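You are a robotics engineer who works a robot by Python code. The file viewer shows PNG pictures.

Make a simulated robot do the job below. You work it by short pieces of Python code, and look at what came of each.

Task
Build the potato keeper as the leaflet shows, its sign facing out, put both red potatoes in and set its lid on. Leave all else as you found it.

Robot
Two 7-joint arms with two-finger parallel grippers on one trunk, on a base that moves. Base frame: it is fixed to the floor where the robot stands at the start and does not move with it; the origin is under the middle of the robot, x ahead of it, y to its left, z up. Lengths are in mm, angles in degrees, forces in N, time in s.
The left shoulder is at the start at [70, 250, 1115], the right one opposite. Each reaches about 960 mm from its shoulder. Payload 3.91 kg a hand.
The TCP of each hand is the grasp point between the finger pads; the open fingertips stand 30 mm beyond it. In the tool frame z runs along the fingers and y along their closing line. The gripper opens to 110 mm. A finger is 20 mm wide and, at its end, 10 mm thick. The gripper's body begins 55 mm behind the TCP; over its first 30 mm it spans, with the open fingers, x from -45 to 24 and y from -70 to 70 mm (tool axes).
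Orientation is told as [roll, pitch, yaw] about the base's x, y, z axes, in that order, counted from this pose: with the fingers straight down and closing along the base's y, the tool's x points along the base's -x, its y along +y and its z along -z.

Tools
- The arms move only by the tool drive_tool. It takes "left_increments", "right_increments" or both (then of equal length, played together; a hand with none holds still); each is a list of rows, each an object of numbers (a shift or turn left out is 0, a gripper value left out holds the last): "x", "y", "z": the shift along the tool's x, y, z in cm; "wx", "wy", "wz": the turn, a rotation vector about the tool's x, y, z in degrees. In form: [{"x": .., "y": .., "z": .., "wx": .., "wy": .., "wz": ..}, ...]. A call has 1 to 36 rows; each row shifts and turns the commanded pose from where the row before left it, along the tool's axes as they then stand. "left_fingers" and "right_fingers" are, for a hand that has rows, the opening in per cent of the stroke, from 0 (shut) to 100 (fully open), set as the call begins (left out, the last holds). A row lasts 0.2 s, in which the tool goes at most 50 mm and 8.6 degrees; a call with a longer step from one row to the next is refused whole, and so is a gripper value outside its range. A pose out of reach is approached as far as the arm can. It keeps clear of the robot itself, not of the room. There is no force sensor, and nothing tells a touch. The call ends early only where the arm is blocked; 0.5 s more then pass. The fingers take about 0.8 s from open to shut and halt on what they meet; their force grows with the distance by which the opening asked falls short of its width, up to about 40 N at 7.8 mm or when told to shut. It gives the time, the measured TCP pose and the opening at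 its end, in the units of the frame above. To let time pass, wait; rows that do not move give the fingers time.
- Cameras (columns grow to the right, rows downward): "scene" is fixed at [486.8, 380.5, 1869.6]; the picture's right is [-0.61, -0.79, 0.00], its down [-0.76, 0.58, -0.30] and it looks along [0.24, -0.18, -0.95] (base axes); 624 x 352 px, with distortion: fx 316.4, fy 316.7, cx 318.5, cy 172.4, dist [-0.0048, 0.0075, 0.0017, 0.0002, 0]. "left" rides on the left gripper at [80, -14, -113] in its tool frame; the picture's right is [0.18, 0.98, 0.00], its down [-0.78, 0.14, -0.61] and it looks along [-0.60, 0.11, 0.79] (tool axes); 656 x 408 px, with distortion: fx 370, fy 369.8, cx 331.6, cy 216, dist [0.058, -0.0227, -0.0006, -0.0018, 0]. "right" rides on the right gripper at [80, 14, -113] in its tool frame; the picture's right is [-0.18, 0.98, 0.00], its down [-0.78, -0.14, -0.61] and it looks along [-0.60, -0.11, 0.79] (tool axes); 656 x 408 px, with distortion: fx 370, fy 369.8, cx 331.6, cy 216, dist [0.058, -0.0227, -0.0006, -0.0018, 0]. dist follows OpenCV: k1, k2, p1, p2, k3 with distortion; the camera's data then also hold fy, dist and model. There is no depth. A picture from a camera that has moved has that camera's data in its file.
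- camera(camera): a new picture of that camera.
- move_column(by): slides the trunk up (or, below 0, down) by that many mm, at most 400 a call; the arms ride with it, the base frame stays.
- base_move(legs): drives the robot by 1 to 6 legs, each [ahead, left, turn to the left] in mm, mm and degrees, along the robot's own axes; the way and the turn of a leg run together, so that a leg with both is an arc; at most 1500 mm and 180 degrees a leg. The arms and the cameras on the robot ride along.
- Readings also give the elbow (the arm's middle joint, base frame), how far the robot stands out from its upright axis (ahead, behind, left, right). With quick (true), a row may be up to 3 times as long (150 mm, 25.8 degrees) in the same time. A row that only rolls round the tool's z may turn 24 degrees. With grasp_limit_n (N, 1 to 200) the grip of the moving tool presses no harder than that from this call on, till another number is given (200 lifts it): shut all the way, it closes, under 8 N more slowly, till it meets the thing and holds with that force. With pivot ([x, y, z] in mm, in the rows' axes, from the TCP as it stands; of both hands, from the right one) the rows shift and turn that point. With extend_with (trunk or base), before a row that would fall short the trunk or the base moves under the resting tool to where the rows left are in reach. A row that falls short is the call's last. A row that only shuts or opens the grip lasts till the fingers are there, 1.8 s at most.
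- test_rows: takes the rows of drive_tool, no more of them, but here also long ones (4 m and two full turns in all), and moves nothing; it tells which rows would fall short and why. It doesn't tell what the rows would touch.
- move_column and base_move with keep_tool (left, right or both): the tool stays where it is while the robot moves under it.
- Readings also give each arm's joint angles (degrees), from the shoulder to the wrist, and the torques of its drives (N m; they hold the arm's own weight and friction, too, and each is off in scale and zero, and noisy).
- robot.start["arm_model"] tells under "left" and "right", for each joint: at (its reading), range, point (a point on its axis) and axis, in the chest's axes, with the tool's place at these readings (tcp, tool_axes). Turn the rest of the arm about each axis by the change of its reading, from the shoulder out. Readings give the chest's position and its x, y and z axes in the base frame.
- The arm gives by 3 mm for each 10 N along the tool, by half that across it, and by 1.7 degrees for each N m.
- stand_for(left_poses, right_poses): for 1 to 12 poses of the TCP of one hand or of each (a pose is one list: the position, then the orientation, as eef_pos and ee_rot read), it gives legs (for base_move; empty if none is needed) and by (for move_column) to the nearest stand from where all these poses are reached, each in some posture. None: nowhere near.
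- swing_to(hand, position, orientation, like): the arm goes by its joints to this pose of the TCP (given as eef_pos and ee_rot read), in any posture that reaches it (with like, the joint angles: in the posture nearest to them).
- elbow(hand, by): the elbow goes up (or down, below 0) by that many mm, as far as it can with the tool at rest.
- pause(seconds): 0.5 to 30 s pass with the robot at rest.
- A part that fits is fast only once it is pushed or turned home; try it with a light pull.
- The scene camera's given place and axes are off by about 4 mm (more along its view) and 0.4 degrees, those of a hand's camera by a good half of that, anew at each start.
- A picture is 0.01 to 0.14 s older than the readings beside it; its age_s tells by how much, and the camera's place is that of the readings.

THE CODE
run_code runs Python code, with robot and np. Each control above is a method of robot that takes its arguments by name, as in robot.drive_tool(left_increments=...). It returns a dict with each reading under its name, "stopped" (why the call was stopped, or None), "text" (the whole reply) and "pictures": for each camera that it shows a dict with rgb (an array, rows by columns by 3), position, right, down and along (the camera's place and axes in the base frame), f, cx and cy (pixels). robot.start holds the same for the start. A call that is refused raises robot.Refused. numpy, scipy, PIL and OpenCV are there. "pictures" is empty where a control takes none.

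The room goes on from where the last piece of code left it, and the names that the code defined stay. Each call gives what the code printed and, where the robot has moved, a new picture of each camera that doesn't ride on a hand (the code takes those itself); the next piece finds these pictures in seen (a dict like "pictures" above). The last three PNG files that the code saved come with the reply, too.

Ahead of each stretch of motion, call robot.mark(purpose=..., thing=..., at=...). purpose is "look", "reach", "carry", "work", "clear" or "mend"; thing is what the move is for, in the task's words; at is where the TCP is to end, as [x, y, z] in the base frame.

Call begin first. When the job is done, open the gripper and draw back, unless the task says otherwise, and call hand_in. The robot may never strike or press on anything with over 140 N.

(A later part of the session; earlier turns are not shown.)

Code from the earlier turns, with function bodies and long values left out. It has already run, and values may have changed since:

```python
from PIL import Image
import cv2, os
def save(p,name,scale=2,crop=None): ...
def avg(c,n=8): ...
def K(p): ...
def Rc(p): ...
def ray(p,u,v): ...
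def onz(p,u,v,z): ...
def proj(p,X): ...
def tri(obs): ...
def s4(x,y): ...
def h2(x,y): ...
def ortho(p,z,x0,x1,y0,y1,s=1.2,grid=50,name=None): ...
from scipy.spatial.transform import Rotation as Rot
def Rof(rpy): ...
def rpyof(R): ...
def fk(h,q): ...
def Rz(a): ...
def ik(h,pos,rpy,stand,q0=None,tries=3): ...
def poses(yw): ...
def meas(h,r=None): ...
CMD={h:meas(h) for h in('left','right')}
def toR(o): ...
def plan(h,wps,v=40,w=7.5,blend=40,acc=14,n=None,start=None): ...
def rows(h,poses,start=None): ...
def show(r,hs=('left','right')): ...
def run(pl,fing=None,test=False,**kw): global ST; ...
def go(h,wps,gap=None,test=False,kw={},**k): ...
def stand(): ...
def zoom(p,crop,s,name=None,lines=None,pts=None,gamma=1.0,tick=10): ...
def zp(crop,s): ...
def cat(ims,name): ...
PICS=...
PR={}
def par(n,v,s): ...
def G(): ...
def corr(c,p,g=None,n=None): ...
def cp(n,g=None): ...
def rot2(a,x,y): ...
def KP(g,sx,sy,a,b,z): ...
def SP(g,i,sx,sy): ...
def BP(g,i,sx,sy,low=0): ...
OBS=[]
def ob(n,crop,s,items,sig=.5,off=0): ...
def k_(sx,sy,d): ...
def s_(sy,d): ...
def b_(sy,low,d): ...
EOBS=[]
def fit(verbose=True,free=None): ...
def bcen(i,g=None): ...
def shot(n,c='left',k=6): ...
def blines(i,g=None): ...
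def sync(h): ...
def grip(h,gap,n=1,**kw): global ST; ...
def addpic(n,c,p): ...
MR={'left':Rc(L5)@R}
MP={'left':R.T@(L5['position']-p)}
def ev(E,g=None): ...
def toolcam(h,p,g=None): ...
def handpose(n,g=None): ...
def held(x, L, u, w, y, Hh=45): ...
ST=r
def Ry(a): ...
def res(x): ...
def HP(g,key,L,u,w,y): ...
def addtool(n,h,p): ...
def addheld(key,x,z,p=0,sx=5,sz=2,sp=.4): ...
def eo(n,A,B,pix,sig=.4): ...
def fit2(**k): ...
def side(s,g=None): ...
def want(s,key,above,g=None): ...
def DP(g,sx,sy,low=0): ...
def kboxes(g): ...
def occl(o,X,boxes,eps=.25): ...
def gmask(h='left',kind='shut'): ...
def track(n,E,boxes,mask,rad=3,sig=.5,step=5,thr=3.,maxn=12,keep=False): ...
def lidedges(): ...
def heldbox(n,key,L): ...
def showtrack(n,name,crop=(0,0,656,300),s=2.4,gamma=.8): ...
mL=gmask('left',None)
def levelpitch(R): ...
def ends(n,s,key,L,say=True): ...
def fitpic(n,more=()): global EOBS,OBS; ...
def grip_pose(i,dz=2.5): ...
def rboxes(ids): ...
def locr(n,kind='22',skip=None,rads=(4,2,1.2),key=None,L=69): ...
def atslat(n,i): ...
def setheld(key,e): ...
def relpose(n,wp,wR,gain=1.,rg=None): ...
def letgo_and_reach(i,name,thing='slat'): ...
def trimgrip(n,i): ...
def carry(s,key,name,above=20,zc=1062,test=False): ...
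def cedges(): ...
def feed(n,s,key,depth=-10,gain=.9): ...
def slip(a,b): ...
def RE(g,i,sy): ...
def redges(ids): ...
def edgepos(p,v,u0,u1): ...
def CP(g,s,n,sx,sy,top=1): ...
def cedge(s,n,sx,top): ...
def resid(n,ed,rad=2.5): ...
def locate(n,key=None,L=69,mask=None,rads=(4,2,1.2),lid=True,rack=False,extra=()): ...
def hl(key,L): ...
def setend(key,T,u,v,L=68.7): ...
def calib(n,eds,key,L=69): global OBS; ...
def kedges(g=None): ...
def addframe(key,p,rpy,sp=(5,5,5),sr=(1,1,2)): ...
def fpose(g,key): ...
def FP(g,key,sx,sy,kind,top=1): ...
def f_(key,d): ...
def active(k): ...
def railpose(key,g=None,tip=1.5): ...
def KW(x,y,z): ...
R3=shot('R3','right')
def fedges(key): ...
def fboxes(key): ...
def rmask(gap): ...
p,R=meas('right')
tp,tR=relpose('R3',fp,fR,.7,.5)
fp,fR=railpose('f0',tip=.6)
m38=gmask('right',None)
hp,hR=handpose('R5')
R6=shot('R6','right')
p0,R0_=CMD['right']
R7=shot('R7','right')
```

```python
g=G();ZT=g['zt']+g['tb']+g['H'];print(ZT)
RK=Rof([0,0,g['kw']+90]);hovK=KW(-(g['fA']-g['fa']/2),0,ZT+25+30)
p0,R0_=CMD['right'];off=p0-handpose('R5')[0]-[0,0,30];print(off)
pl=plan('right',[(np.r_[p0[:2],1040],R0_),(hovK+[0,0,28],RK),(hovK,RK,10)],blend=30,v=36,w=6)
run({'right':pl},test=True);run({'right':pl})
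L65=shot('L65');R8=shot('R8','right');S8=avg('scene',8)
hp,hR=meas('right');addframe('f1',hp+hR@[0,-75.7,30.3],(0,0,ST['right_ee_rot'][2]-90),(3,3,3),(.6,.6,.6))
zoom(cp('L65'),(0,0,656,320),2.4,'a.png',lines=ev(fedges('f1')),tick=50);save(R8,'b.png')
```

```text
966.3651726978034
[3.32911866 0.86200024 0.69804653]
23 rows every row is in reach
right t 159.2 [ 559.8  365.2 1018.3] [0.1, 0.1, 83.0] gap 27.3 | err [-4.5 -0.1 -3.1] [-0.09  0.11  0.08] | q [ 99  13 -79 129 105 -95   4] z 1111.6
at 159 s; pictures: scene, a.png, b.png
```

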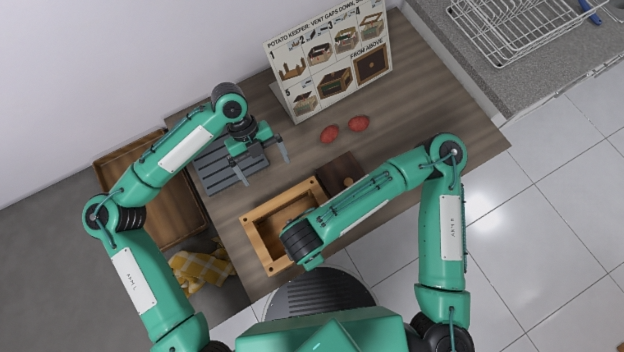

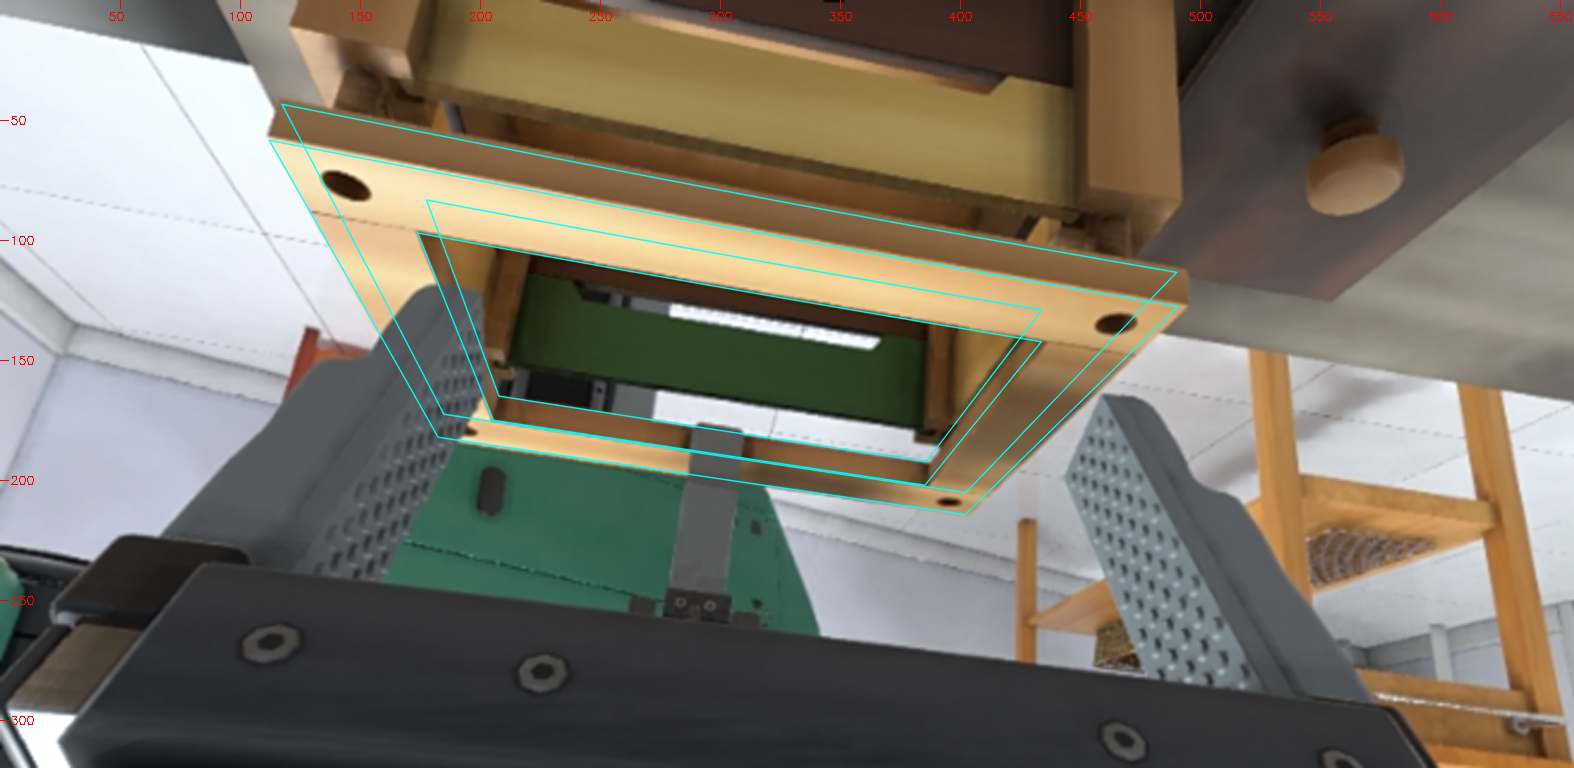

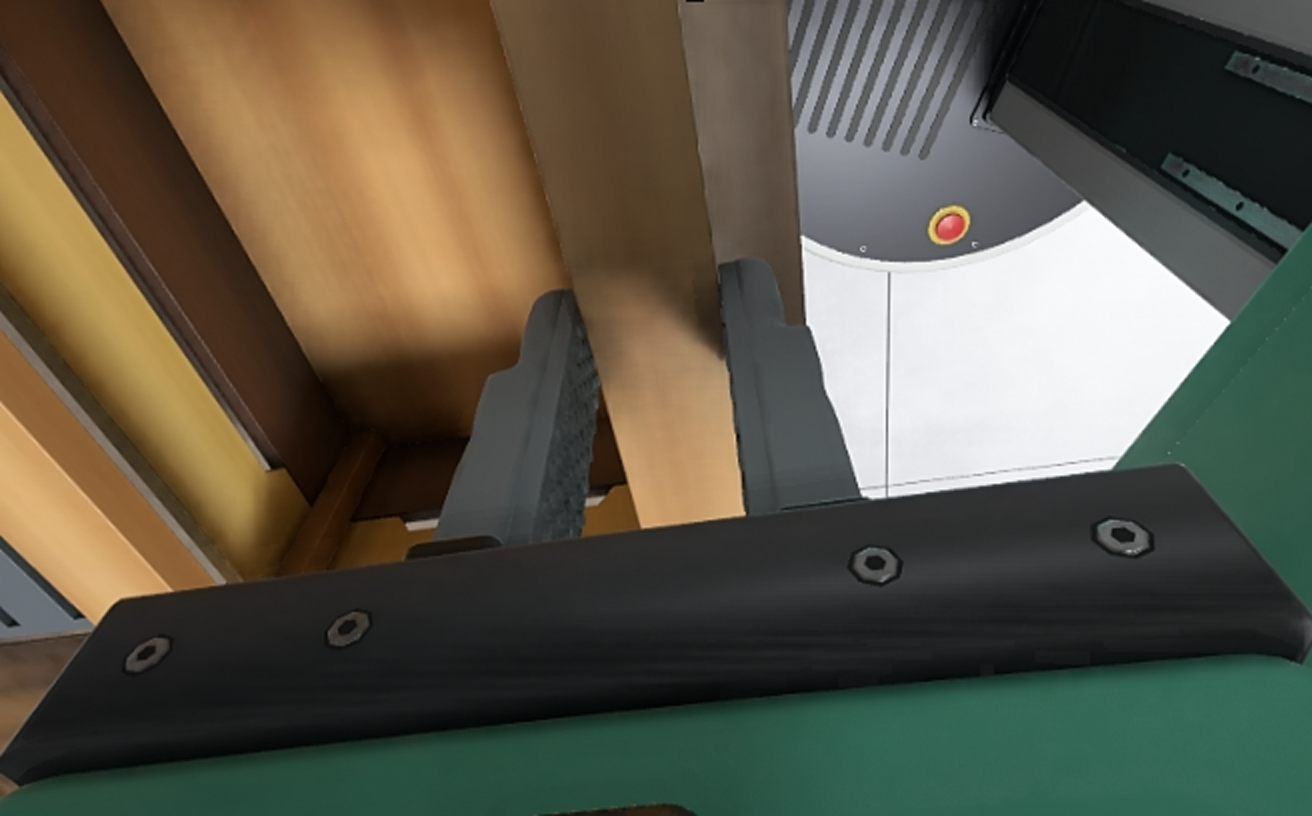

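```python
g=G();print(g['pa'],g['pw'],g['ph'])
PR['fA'][0]=g['A'];PR['fB'][0]=g['B'];PR['fh'][0]=g['pw']/2;PR['fa'][0]=PR['fb'][0]=g['pw']+.1
addpic('S8','scene',S8)
def fitsel(pics,keys):
    global OBS,EOBS
    O,E=OBS,EOBS;OBS=[o for o in O if o[0] in pics];EOBS=[o for o in E if o[0] in pics]
    ks=set(keys)|{f'{n}{a}{j}' for n in pics if PICS[n][0]!='scene' for a in'pr' for j in range(3)}
    try: fit(False,lambda k:k in ks)
    finally: OBS,EOBS=O,E
def rgrip_boxes(gap):
    hp,hR=meas('right');B=[]
    for s in(-1,1):
        ys=sorted([s*(gap/2-2),s*(gap/2+20)]);B.append((hp,hR,np.array([-14,ys[0],-60.]),np.array([14,ys[1],35.])))
    B.append((hp,hR,np.array([-80,-78,-260.]),np.array([105,78,-50.])));return B
def armmask(p):
    im=p['rgb'].astype(int);m=((im[...,1]>im[...,0]+25)&(im[...,2]>im[...,0]+10)).astype(np.uint8)
    return cv2.dilate(m,np.ones((5,5),np.uint8))
f=zp((0,0),2.4)
ob('L65',(0,0),2.4,f_('f1',{(1,1,'h'):(345,185),(1,-1,'h'):(1116,324),(-1,-1,'h'):(948,502)}),.6)
for n in('L65','R8'):
    for j in range(3): PR[f'{n}p{j}'][2]=2.
def fitframe(key,nl,nr,ns,gap=27,rads=(5,2.5,1.3)):
    pics=[n for n in(nl,nr,ns) if n]
    for rad in rads:
        bx=kboxes(G())+fboxes(key)
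        track(nl,kedges()+lidedges()+fedges(key),bx+rgrip_boxes(gap),mL,rad)
        if nr: track(nr,kedges()+fedges(key),bx,rmask(27),rad,sig=.7)
        if ns: track(ns,[e for e in fedges(key) if e[0][1][4]==1],fboxes(key)+rgrip_boxes(gap),armmask(PICS[ns][1]),min(rad,1.5),sig=.5)
        fitsel(pics,[key+k for k in'xyzuvw'])
    return holes(key)
def holes(key):
    g=G();Rk=Rz(g['kw']);out=[]
    for sx,sy in[(1,1),(1,-1),(-1,-1),(-1,1)]:
        e=Rk.T@(FP(g,key,sx,sy,'h',0)-KP(g,sx,sy,'c','c','T'));out.append(e)
    out=np.array(out);print('holes over pegs (BL,BR,FR,FL)',out.round(2).tolist(),'tilt',round(g[key+'u'],2),round(g[key+'v'],2),'yaw',round(g[key+'w']-g['kw'],2));return out
PR['go'][0],PR['gw'][0]
fitframe('f1','L65',None,None);fitframe('f1','L65','R8','S8',rads=(4,2,1.3))
showtrack('L65','a.png');showtrack('R8','b.png',(0,0,656,320));showtrack('S8','c.png',(225,165,350,290),8);
```

```text
13.972881716258621 27.55020412806954 15.386754891328321
holes over pegs (BL,BR,FR,FL) [[-1.97, -2.26, 20.57], [-3.09, -2.16, 20.04], [-3.0, -1.35, 20.19], [-1.87, -1.45, 20.72]] tilt 0.14 0.06 yaw -0.3
holes over pegs (BL,BR,FR,FL) [[-1.6, -2.24, 20.81], [-2.59, -2.14, 20.3], [-2.49, -1.43, 20.44], [-1.5, -1.53, 20.95]] tilt 0.14 0.05 yaw -0.27
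at 159 s; pictures: a.png, b.png, c.png
```

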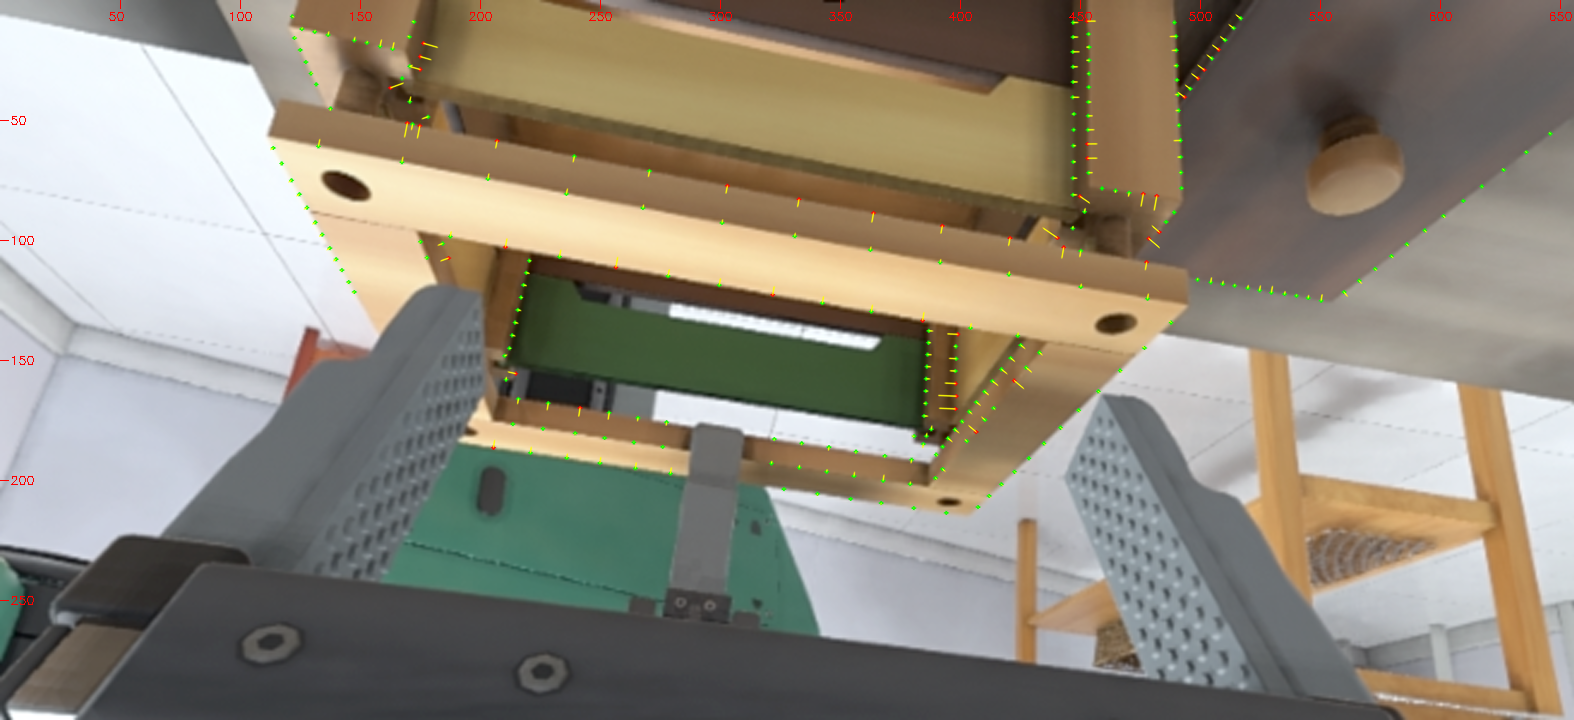

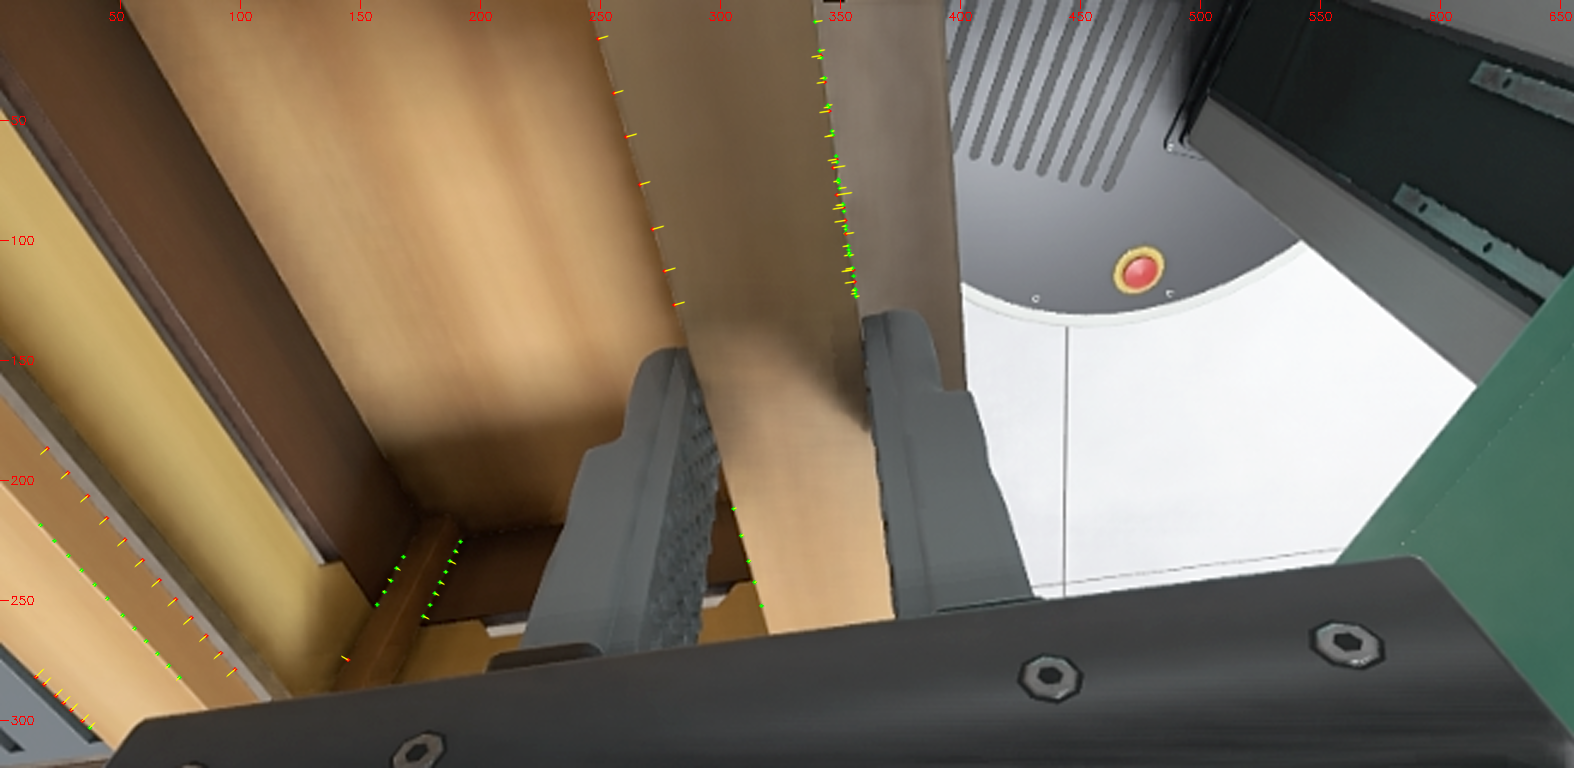

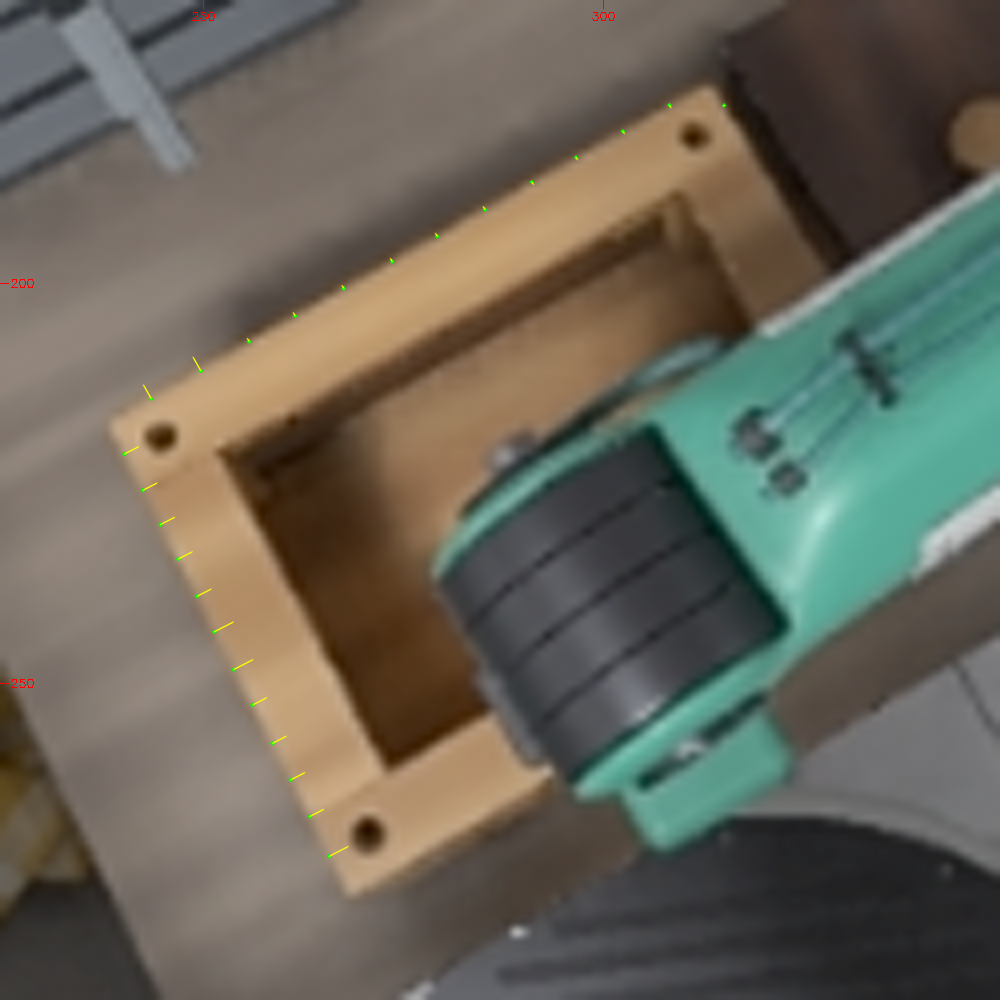

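```python
def framemove(key,above,gain=1.,rg=.7,tg=.5):
    g=G();p,R=fpose(g,key);wp=KW(0,0,ZT+above);wR=Rz(g['kw'])
    rv=Rot.from_matrix(wR@R.T).as_rotvec()*[tg,tg,rg];dR=Rot.from_rotvec(rv).as_matrix()
    cp_,cR=CMD['right'];return p+(wp-p)*[gain,gain,1]+dR@(cp_-p),dR@cR
def nextframe(key,old,above):
    g=G();addframe(key,KW(0,0,ZT+above),(g[old+'u']*.5,g[old+'v']*.5,g['kw']),(3,3,3),(.6,.6,.6))
go('right',[framemove('f1',16.8,.9)],v=5)
L66=shot('L66');R9=shot('R9','right');addpic('S9b','scene',avg('scene',8));nextframe('f2','f1',16.8)
for n in('L66','R9'):
    for j in range(3): PR[f'{n}p{j}'][2]=2.
fitframe('f2','L66','R9','S9b');showtrack('L66','a.png');
```

```text
right t 159.9 [ 562.7  365.9 1013.6] [0.1, 0.4, 83.6] gap 27.3 | err [-3.6 -0.7 -3.9] [-0.31  0.16  0.49] | q [ 98  12 -80 129 104 -95   4] z 1111.6
holes over pegs (BL,BR,FR,FL) [[-0.72, 1.13, 15.69], [0.59, 1.23, 16.55], [0.69, 0.29, 16.58], [-0.62, 0.19, 15.72]] tilt -0.23 0.01 yaw 0.35
at 160 s; pictures: scene, a.png
```

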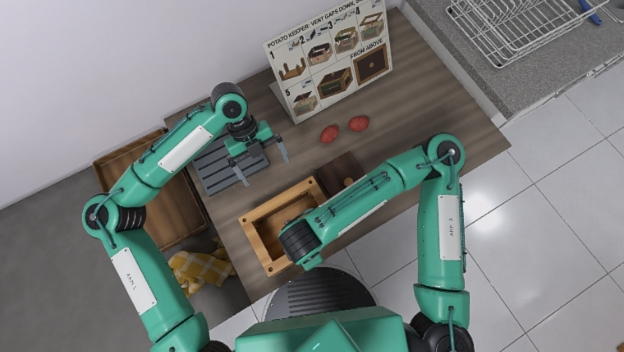

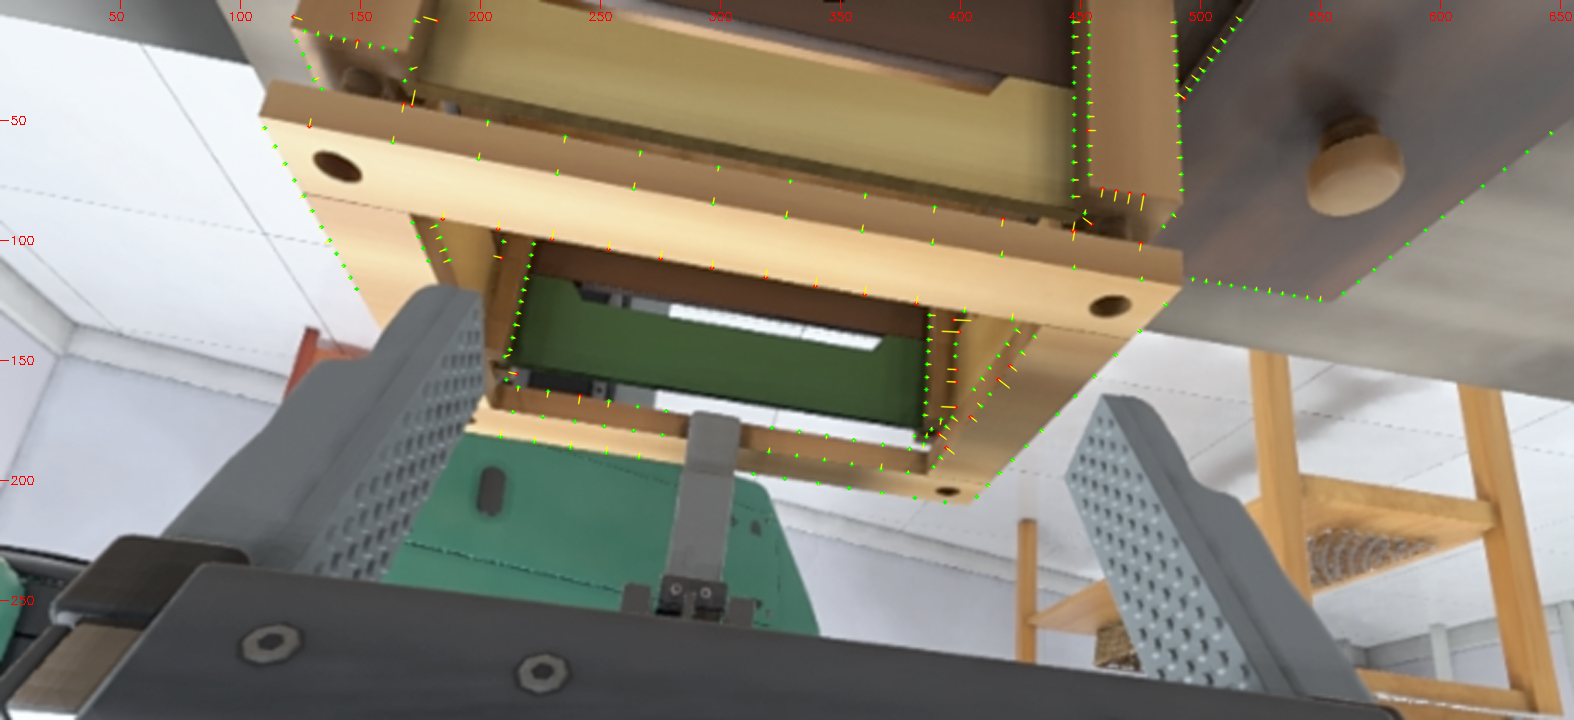

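```python
go('right',[framemove('f2',6,.8,.2,.2)],v=3.5)
L67=shot('L67');R10=shot('R10','right');nextframe('f3','f2',6)
for n in('L67','R10'):
    for j in range(3): PR[f'{n}p{j}'][2]=2.
e=fitframe('f3','L67','R10',None);print(ST['right_joint torques']);showtrack('L67','a.png')
if np.ptp(e[:,2])<2 and e[:,2].mean()<8:
    go('right',[framemove('f3',-.5,.5,0,0)],v=3)
    L68=shot('L68');R11=shot('R11','right');nextframe('f4','f3',0)
    for n in('L68','R11'):
        for j in range(3): PR[f'{n}p{j}'][2]=2.
    e=fitframe('f4','L68','R11',None);print(ST['right_joint torques']);zoom(L68,(100,0,520,220),3.7,'b.png',tick=50)
```

```text
right t 160.9 [ 562.9  366.1 1004.4] [0.0, 0.3, 83.4] gap 27.3 | err [-3.3  0.  -3. ] [-0.27  0.06  0.37] | q [ 98  13 -81 129 102 -94   4] z 1111.6
holes over pegs (BL,BR,FR,FL) [[0.21, -0.44, 7.08], [0.55, -0.35, 7.24], [0.64, -0.59, 6.66], [0.31, -0.68, 6.5]] tilt -0.04 -0.22 yaw 0.09
[19.16, 0.8, 7.91, -1.65, 0.28, -0.28, 0.04]
right t 161.6 [562.7 366.2 999. ] [0.0, 0.2, 83.4] gap 27.3 | err [-3.4 -0.1 -1. ] [-0.17  0.05  0.37] | q [ 97  13 -81 130 102 -94   4] z 1111.7
holes over pegs (BL,BR,FR,FL) [[0.23, -0.41, 1.93], [0.65, -0.31, 1.26], [0.75, -0.61, 1.12], [0.33, -0.71, 1.79]] tilt 0.18 -0.05 yaw 0.11
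[18.73, 0.85, 5.72, -0.77, 0.18, -0.26, -0.12]
at 162 s; pictures: scene, a.png, b.png
```

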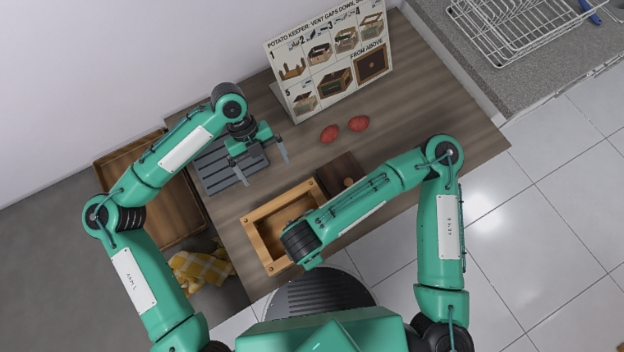

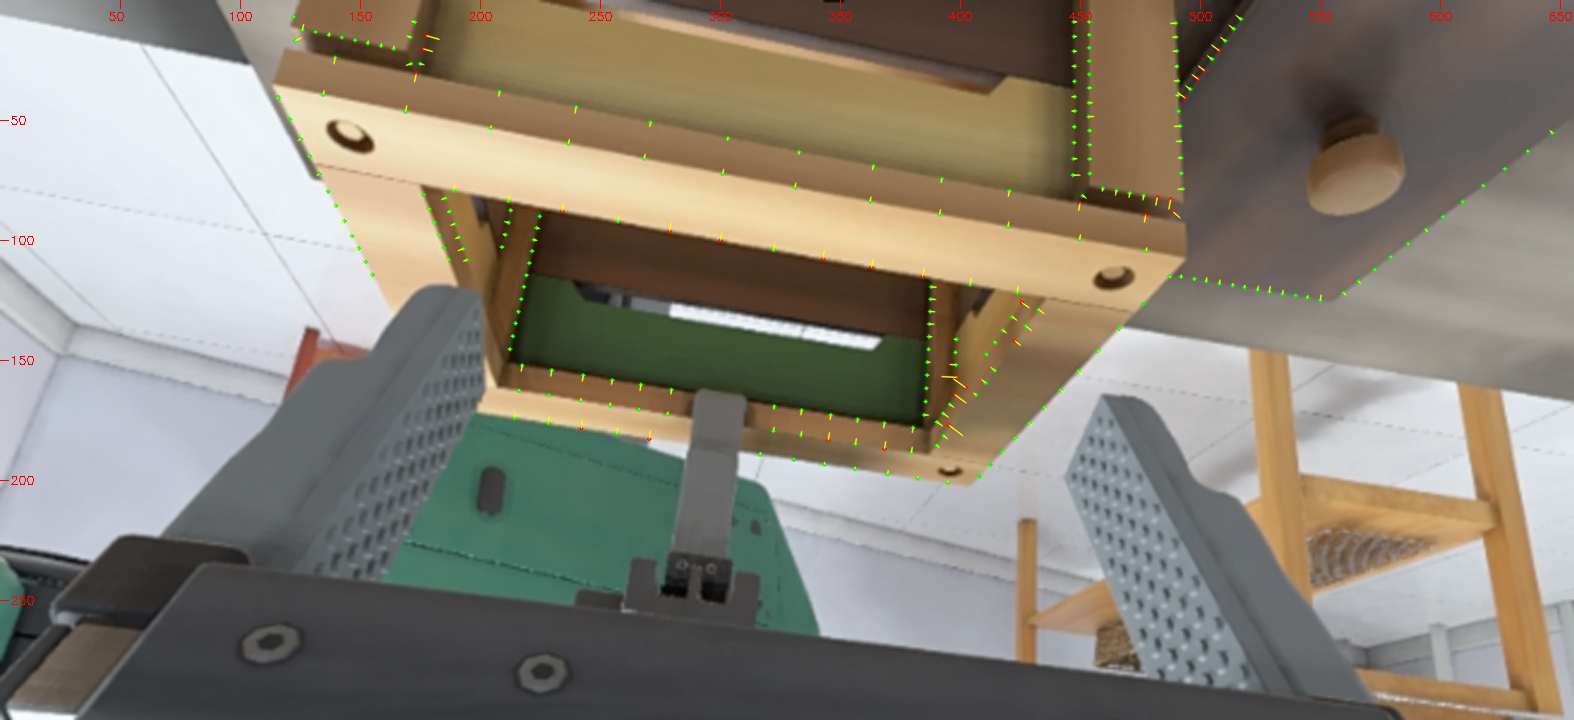

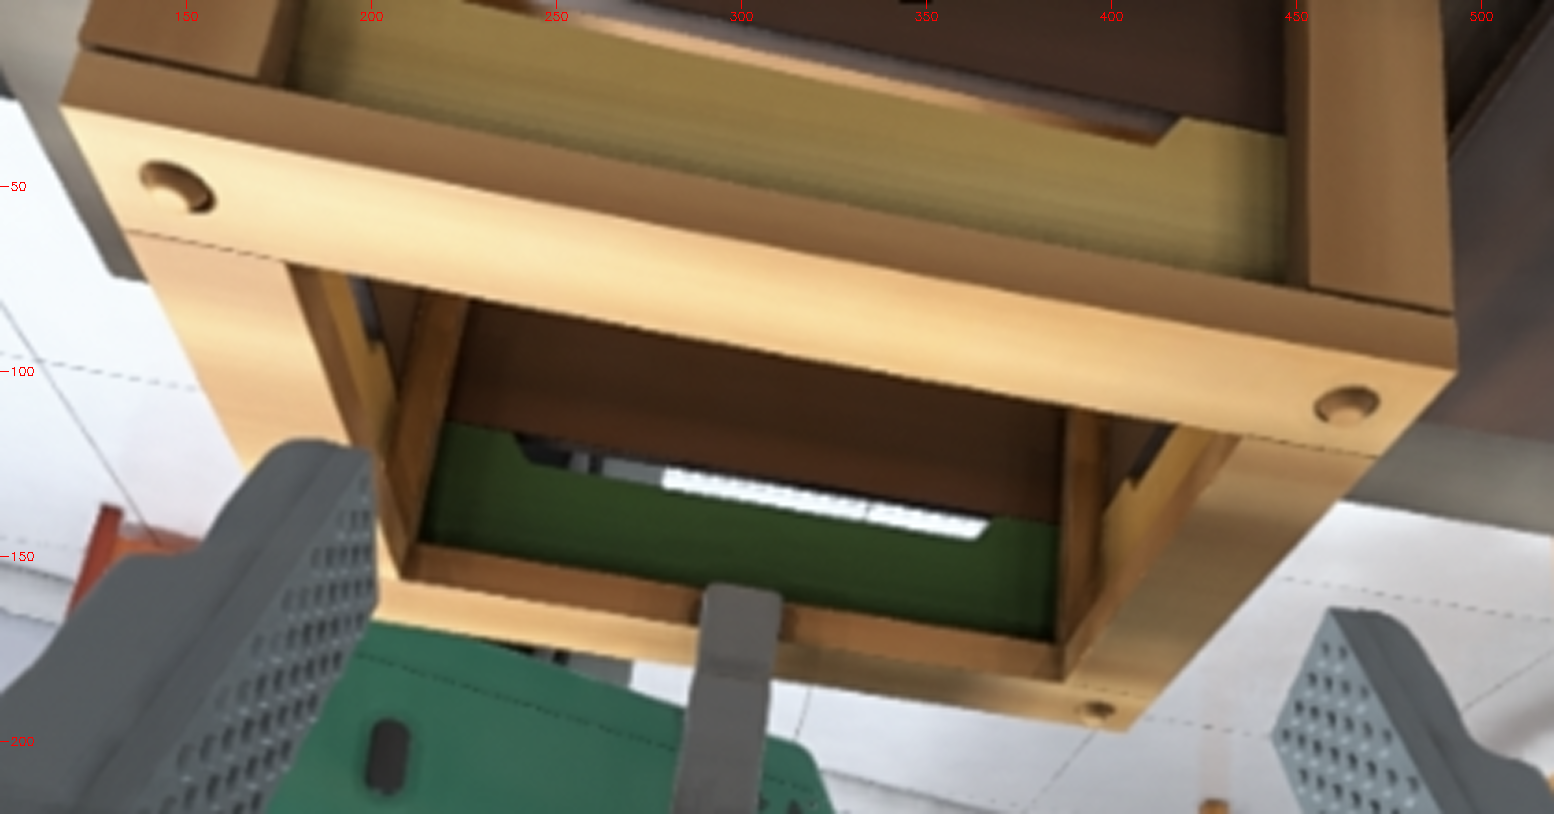

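```python
print(CMD['right']); print(meas('right'))
print({k:ST[k] for k in ST if k not in('pictures','text')})
```

```text
(array([566.05755352, 366.33662146, 999.99365605]), array([[-0.12126867, -0.99261962,  0.00044749],
       [-0.99261964,  0.12126847, -0.00045026],
       [ 0.00039267, -0.00049879, -0.9999998 ]]))
(array([562.7, 366.2, 999. ]), array([[-0.11493645, -0.99337277, -0.00040121],
       [-0.99336671,  0.11493715, -0.00346752],
       [ 0.00349065,  0.        , -0.99999391]]))
{'stopped': None, 't': 161.6, 'left_eef_pos': [788.8, 325.8, 1093.5], 'left_ee_rot': [-0.1, -32.9, 173.2], 'left_finger_gap': 110.0, 'left_joint angles': [94.7, 30.3, -75.3, 89.5, 128.4, -107.6, -85.5], 'left_joint torques': [21.08, 0.21, 14.42, 0.96, 0.97, 0.01, 0.02], 'left_elbow': [870.3, 671.0, 1146.4], 'right_eef_pos': [562.7, 366.2, 999.0], 'right_ee_rot': [0.0, 0.2, 83.4], 'right_finger_gap': 27.3, 'right_joint angles': [97.1, 12.7, -81.2, 129.7, 101.6, -93.7, 4.2], 'right_joint torques': [18.73, 0.85, 5.72, -0.77, 0.18, -0.26, -0.12], 'right_elbow': [523.3, -1.2, 1164.1], "right joints allow a turn about the tool's z of": [220.0, -170.0], 'trunk travel left (down, up)': [-550.0, 390.0], 'robot x, y, heading': [289.7, 508.1, -30.4], 'stands out': [684.0, 290.0, 516.0, 394.0], 'chest position': [290.0, 506.6, 1111.7], 'chest axes': [[0.8626, -0.5059, -0.0042], [0.5059, 0.8626, -0.0007], [0.0039, -0.0015, 1.0]]}
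at 162 s; pictures: none, as the robot has not moved
```

```python
p0=avg('left',6)
tp,tR=framemove('f4',-4.5,.3,0,0);print(tp-CMD['right'][0])
robot.mark(purpose='work',thing='top frame',at=[float(x) for x in tp])
r=go('right',[(tp,tR)],v=3)
print(r['right_joint torques'],CMD['right'][0]-meas('right')[0])
pl=shot('L69','left');pr=shot('R12','right')
nextframe('f5','f4',0.5);print(fitframe('f5','L69','R12',None))
a=zoom(p0,(100,0,520,220),3);b=zoom(pl,(100,0,520,220),3)
Image.fromarray(np.vstack([a,b])).save('a.png')
save(pr,'b.png',2)
```

```text
[-0.12636047  0.17068154 -6.02666263]
right t 162.4 [562.6 366.2 999. ] [0.0, 0.2, 83.4] gap 27.3 | err [-3.3 -0.3  5. ] [-0.17  0.05  0.37] | q [ 97  13 -81 130 102 -94   4] z 1112.0
[14.06, -0.8, 0.5, 1.78, 0.63, 0.5, -0.05] [ 3.33119305  0.307303   -5.03300658]
holes over pegs (BL,BR,FR,FL) [[0.37, -0.53, 0.58], [0.35, -0.44, 0.39], [0.44, -0.43, 0.22], [0.46, -0.52, 0.41]] tilt 0.05 -0.06 yaw -0.0
[[ 0.3655613  -0.53468285  0.58427625]
 [ 0.34740937 -0.4386845   0.3947247 ]
 [ 0.44341865 -0.42553289  0.22408653]
 [ 0.46157058 -0.52153124  0.41363808]]
at 162 s; pictures: scene, a.png, b.png
```

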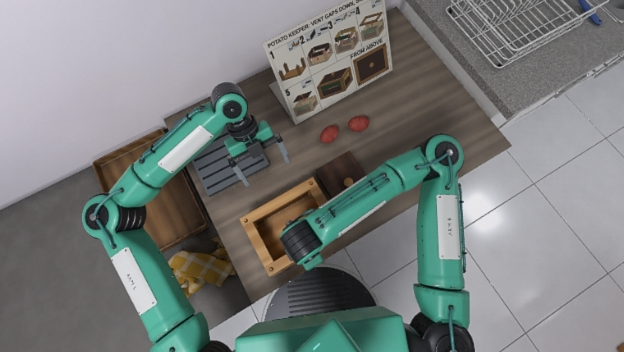

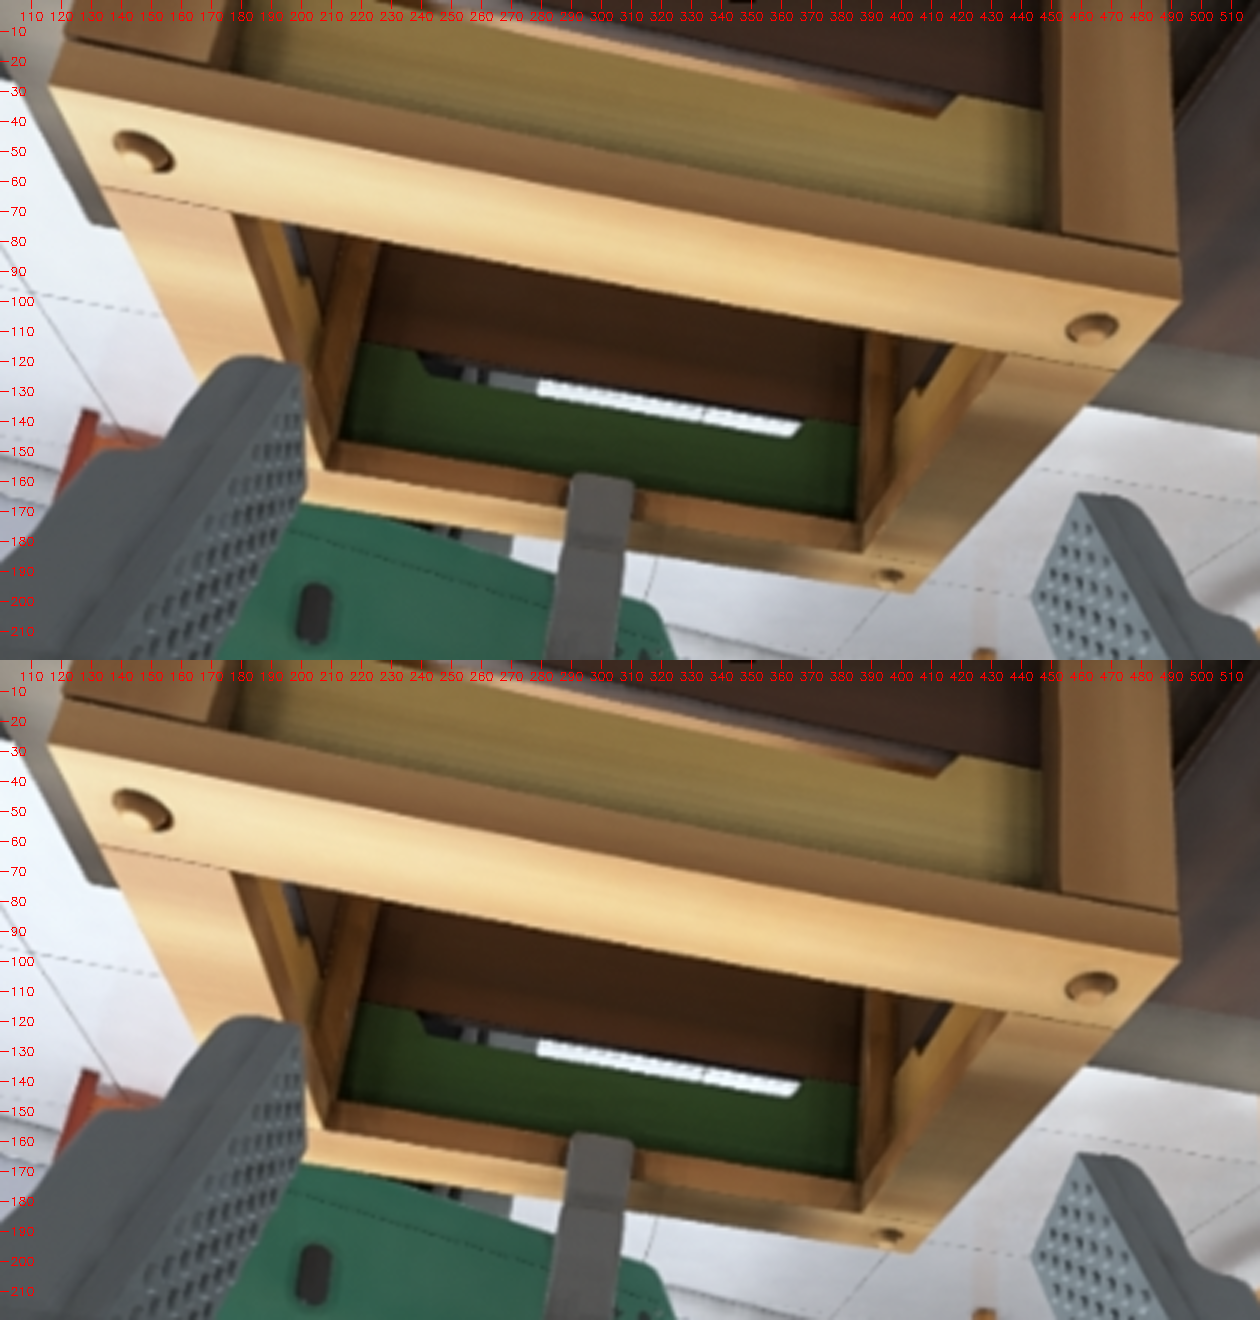

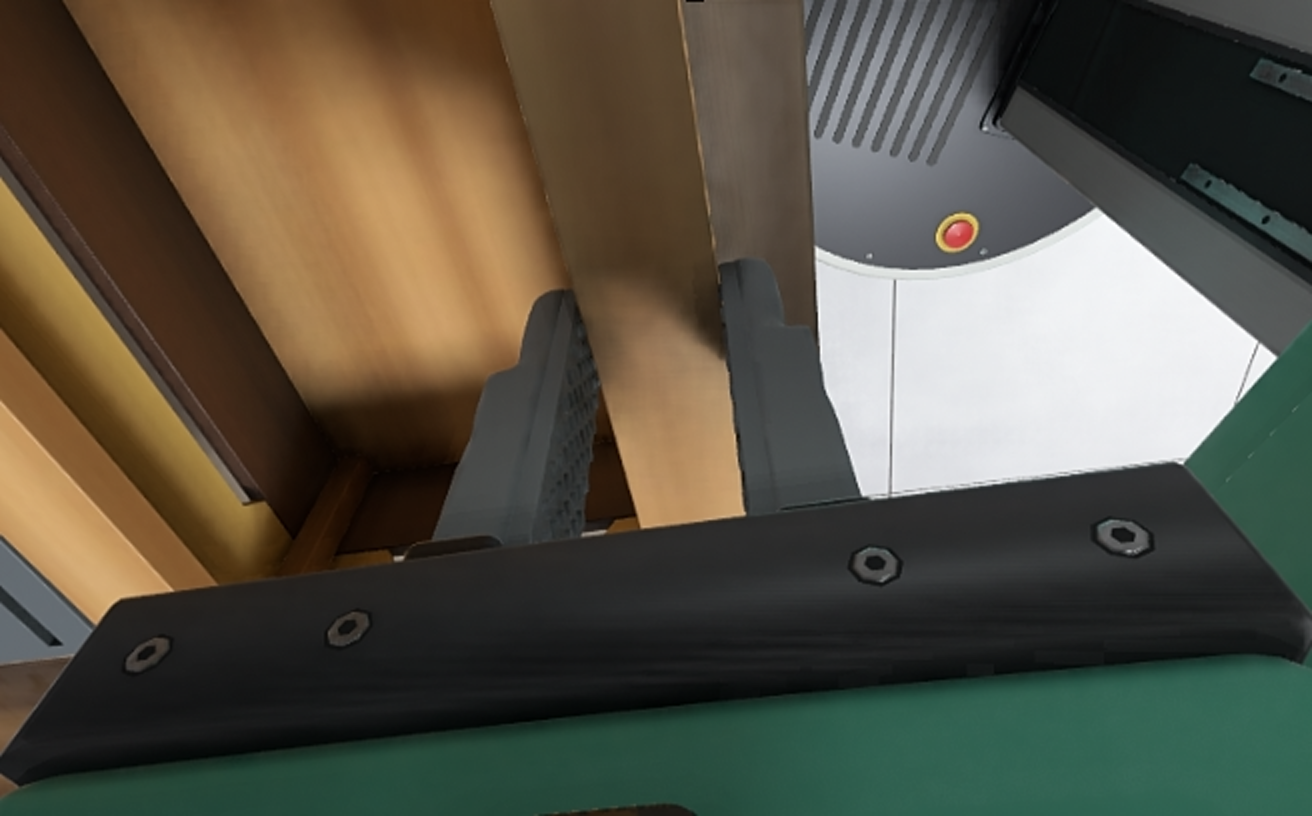

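```python
ims=[]
for p in (p0,pl):
    ims.append(np.hstack([zoom(p,(110,0,190,70),8,gamma=.7),zoom(p,(425,55,505,125),8,gamma=.7)]))
Image.fromarray(np.vstack(ims)).save('a.png')
# flow of frame between the two pictures
def shift(a,b,c):
    x0,y0,x1,y1=c;A=cv2.cvtColor(a['rgb'],cv2.COLOR_RGB2GRAY).astype(np.float32)[y0:y1,x0:x1];B=cv2.cvtColor(b['rgb'],cv2.COLOR_RGB2GRAY).astype(np.float32)[y0:y1,x0:x1]
    W=np.eye(2,3,dtype=np.float32);cc,W=cv2.findTransformECC(A,B,W,cv2.MOTION_TRANSLATION,(3,200,1e-6),None,1);return W[:,2].round(2)
for n,c in dict(cornerL=(105,24,165,62),cornerR=(445,94,505,130),slatnotch=(390,20,460,50),front=(380,180,430,205),frontnotch=(340,125,385,150)).items(): print(n,shift(p0,pl,c))
```

```text
cornerL [-0.42 -0.51]
cornerR [-0.21 -0.55]
slatnotch [-0.04 -0.01]
front [-0.12 -0.17]
frontnotch [-0.24 -0.  ]
at 162 s; pictures: a.png
```

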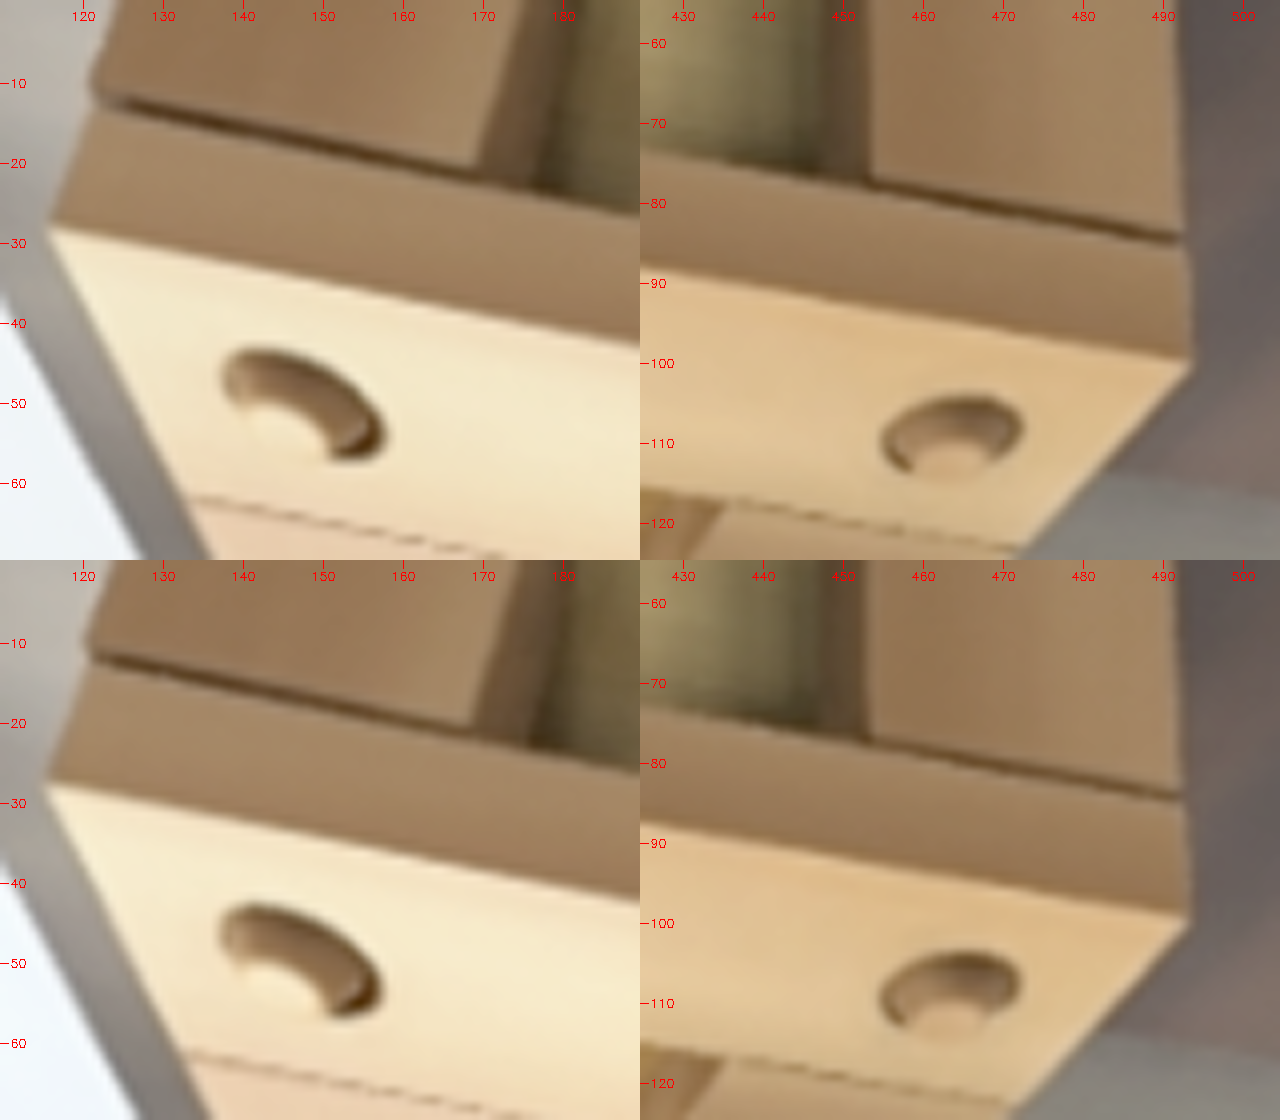

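```python
seat=(CMD['right'][0].copy(),CMD['right'][1].copy())
tp=seat[0]+[0,0,10.5]
robot.mark(purpose='work',thing='top frame',at=[float(x) for x in tp])
r=go('right',[(tp,seat[1])],v=5)
print(r['right_joint torques'],CMD['right'][0]-meas('right')[0])
p2=avg('left',6)
for n,c in dict(cornerL=(105,24,165,62),cornerR=(445,94,505,130),slatnotch=(390,20,460,50),front=(380,180,430,205),frontnotch=(340,125,385,150)).items(): print(n,shift(pl,p2,c))
a=zoom(pl,(100,0,520,220),3);b=zoom(p2,(100,0,520,220),3)
Image.fromarray(np.vstack([a,b])).save('a.png')
```

```text
right t 163.4 [ 562.1  366.4 1002.6] [0.1, 0.5, 83.4] gap 27.3 | err [-3.8 -0.1 -1.9] [-0.46  0.18  0.36] | q [ 97  12 -81 129 102 -94   4] z 1111.5
[19.2, 0.27, 7.85, -1.25, 0.25, -0.11, 0.02] [3.83119305 0.107303   1.86699342]
cornerL [-0.76  1.58]
cornerR [-0.71  2.07]
slatnotch [-0.05  0.1 ]
front [-0.15  2.08]
frontnotch [0.26 0.01]
at 163 s; pictures: scene, a.png
```

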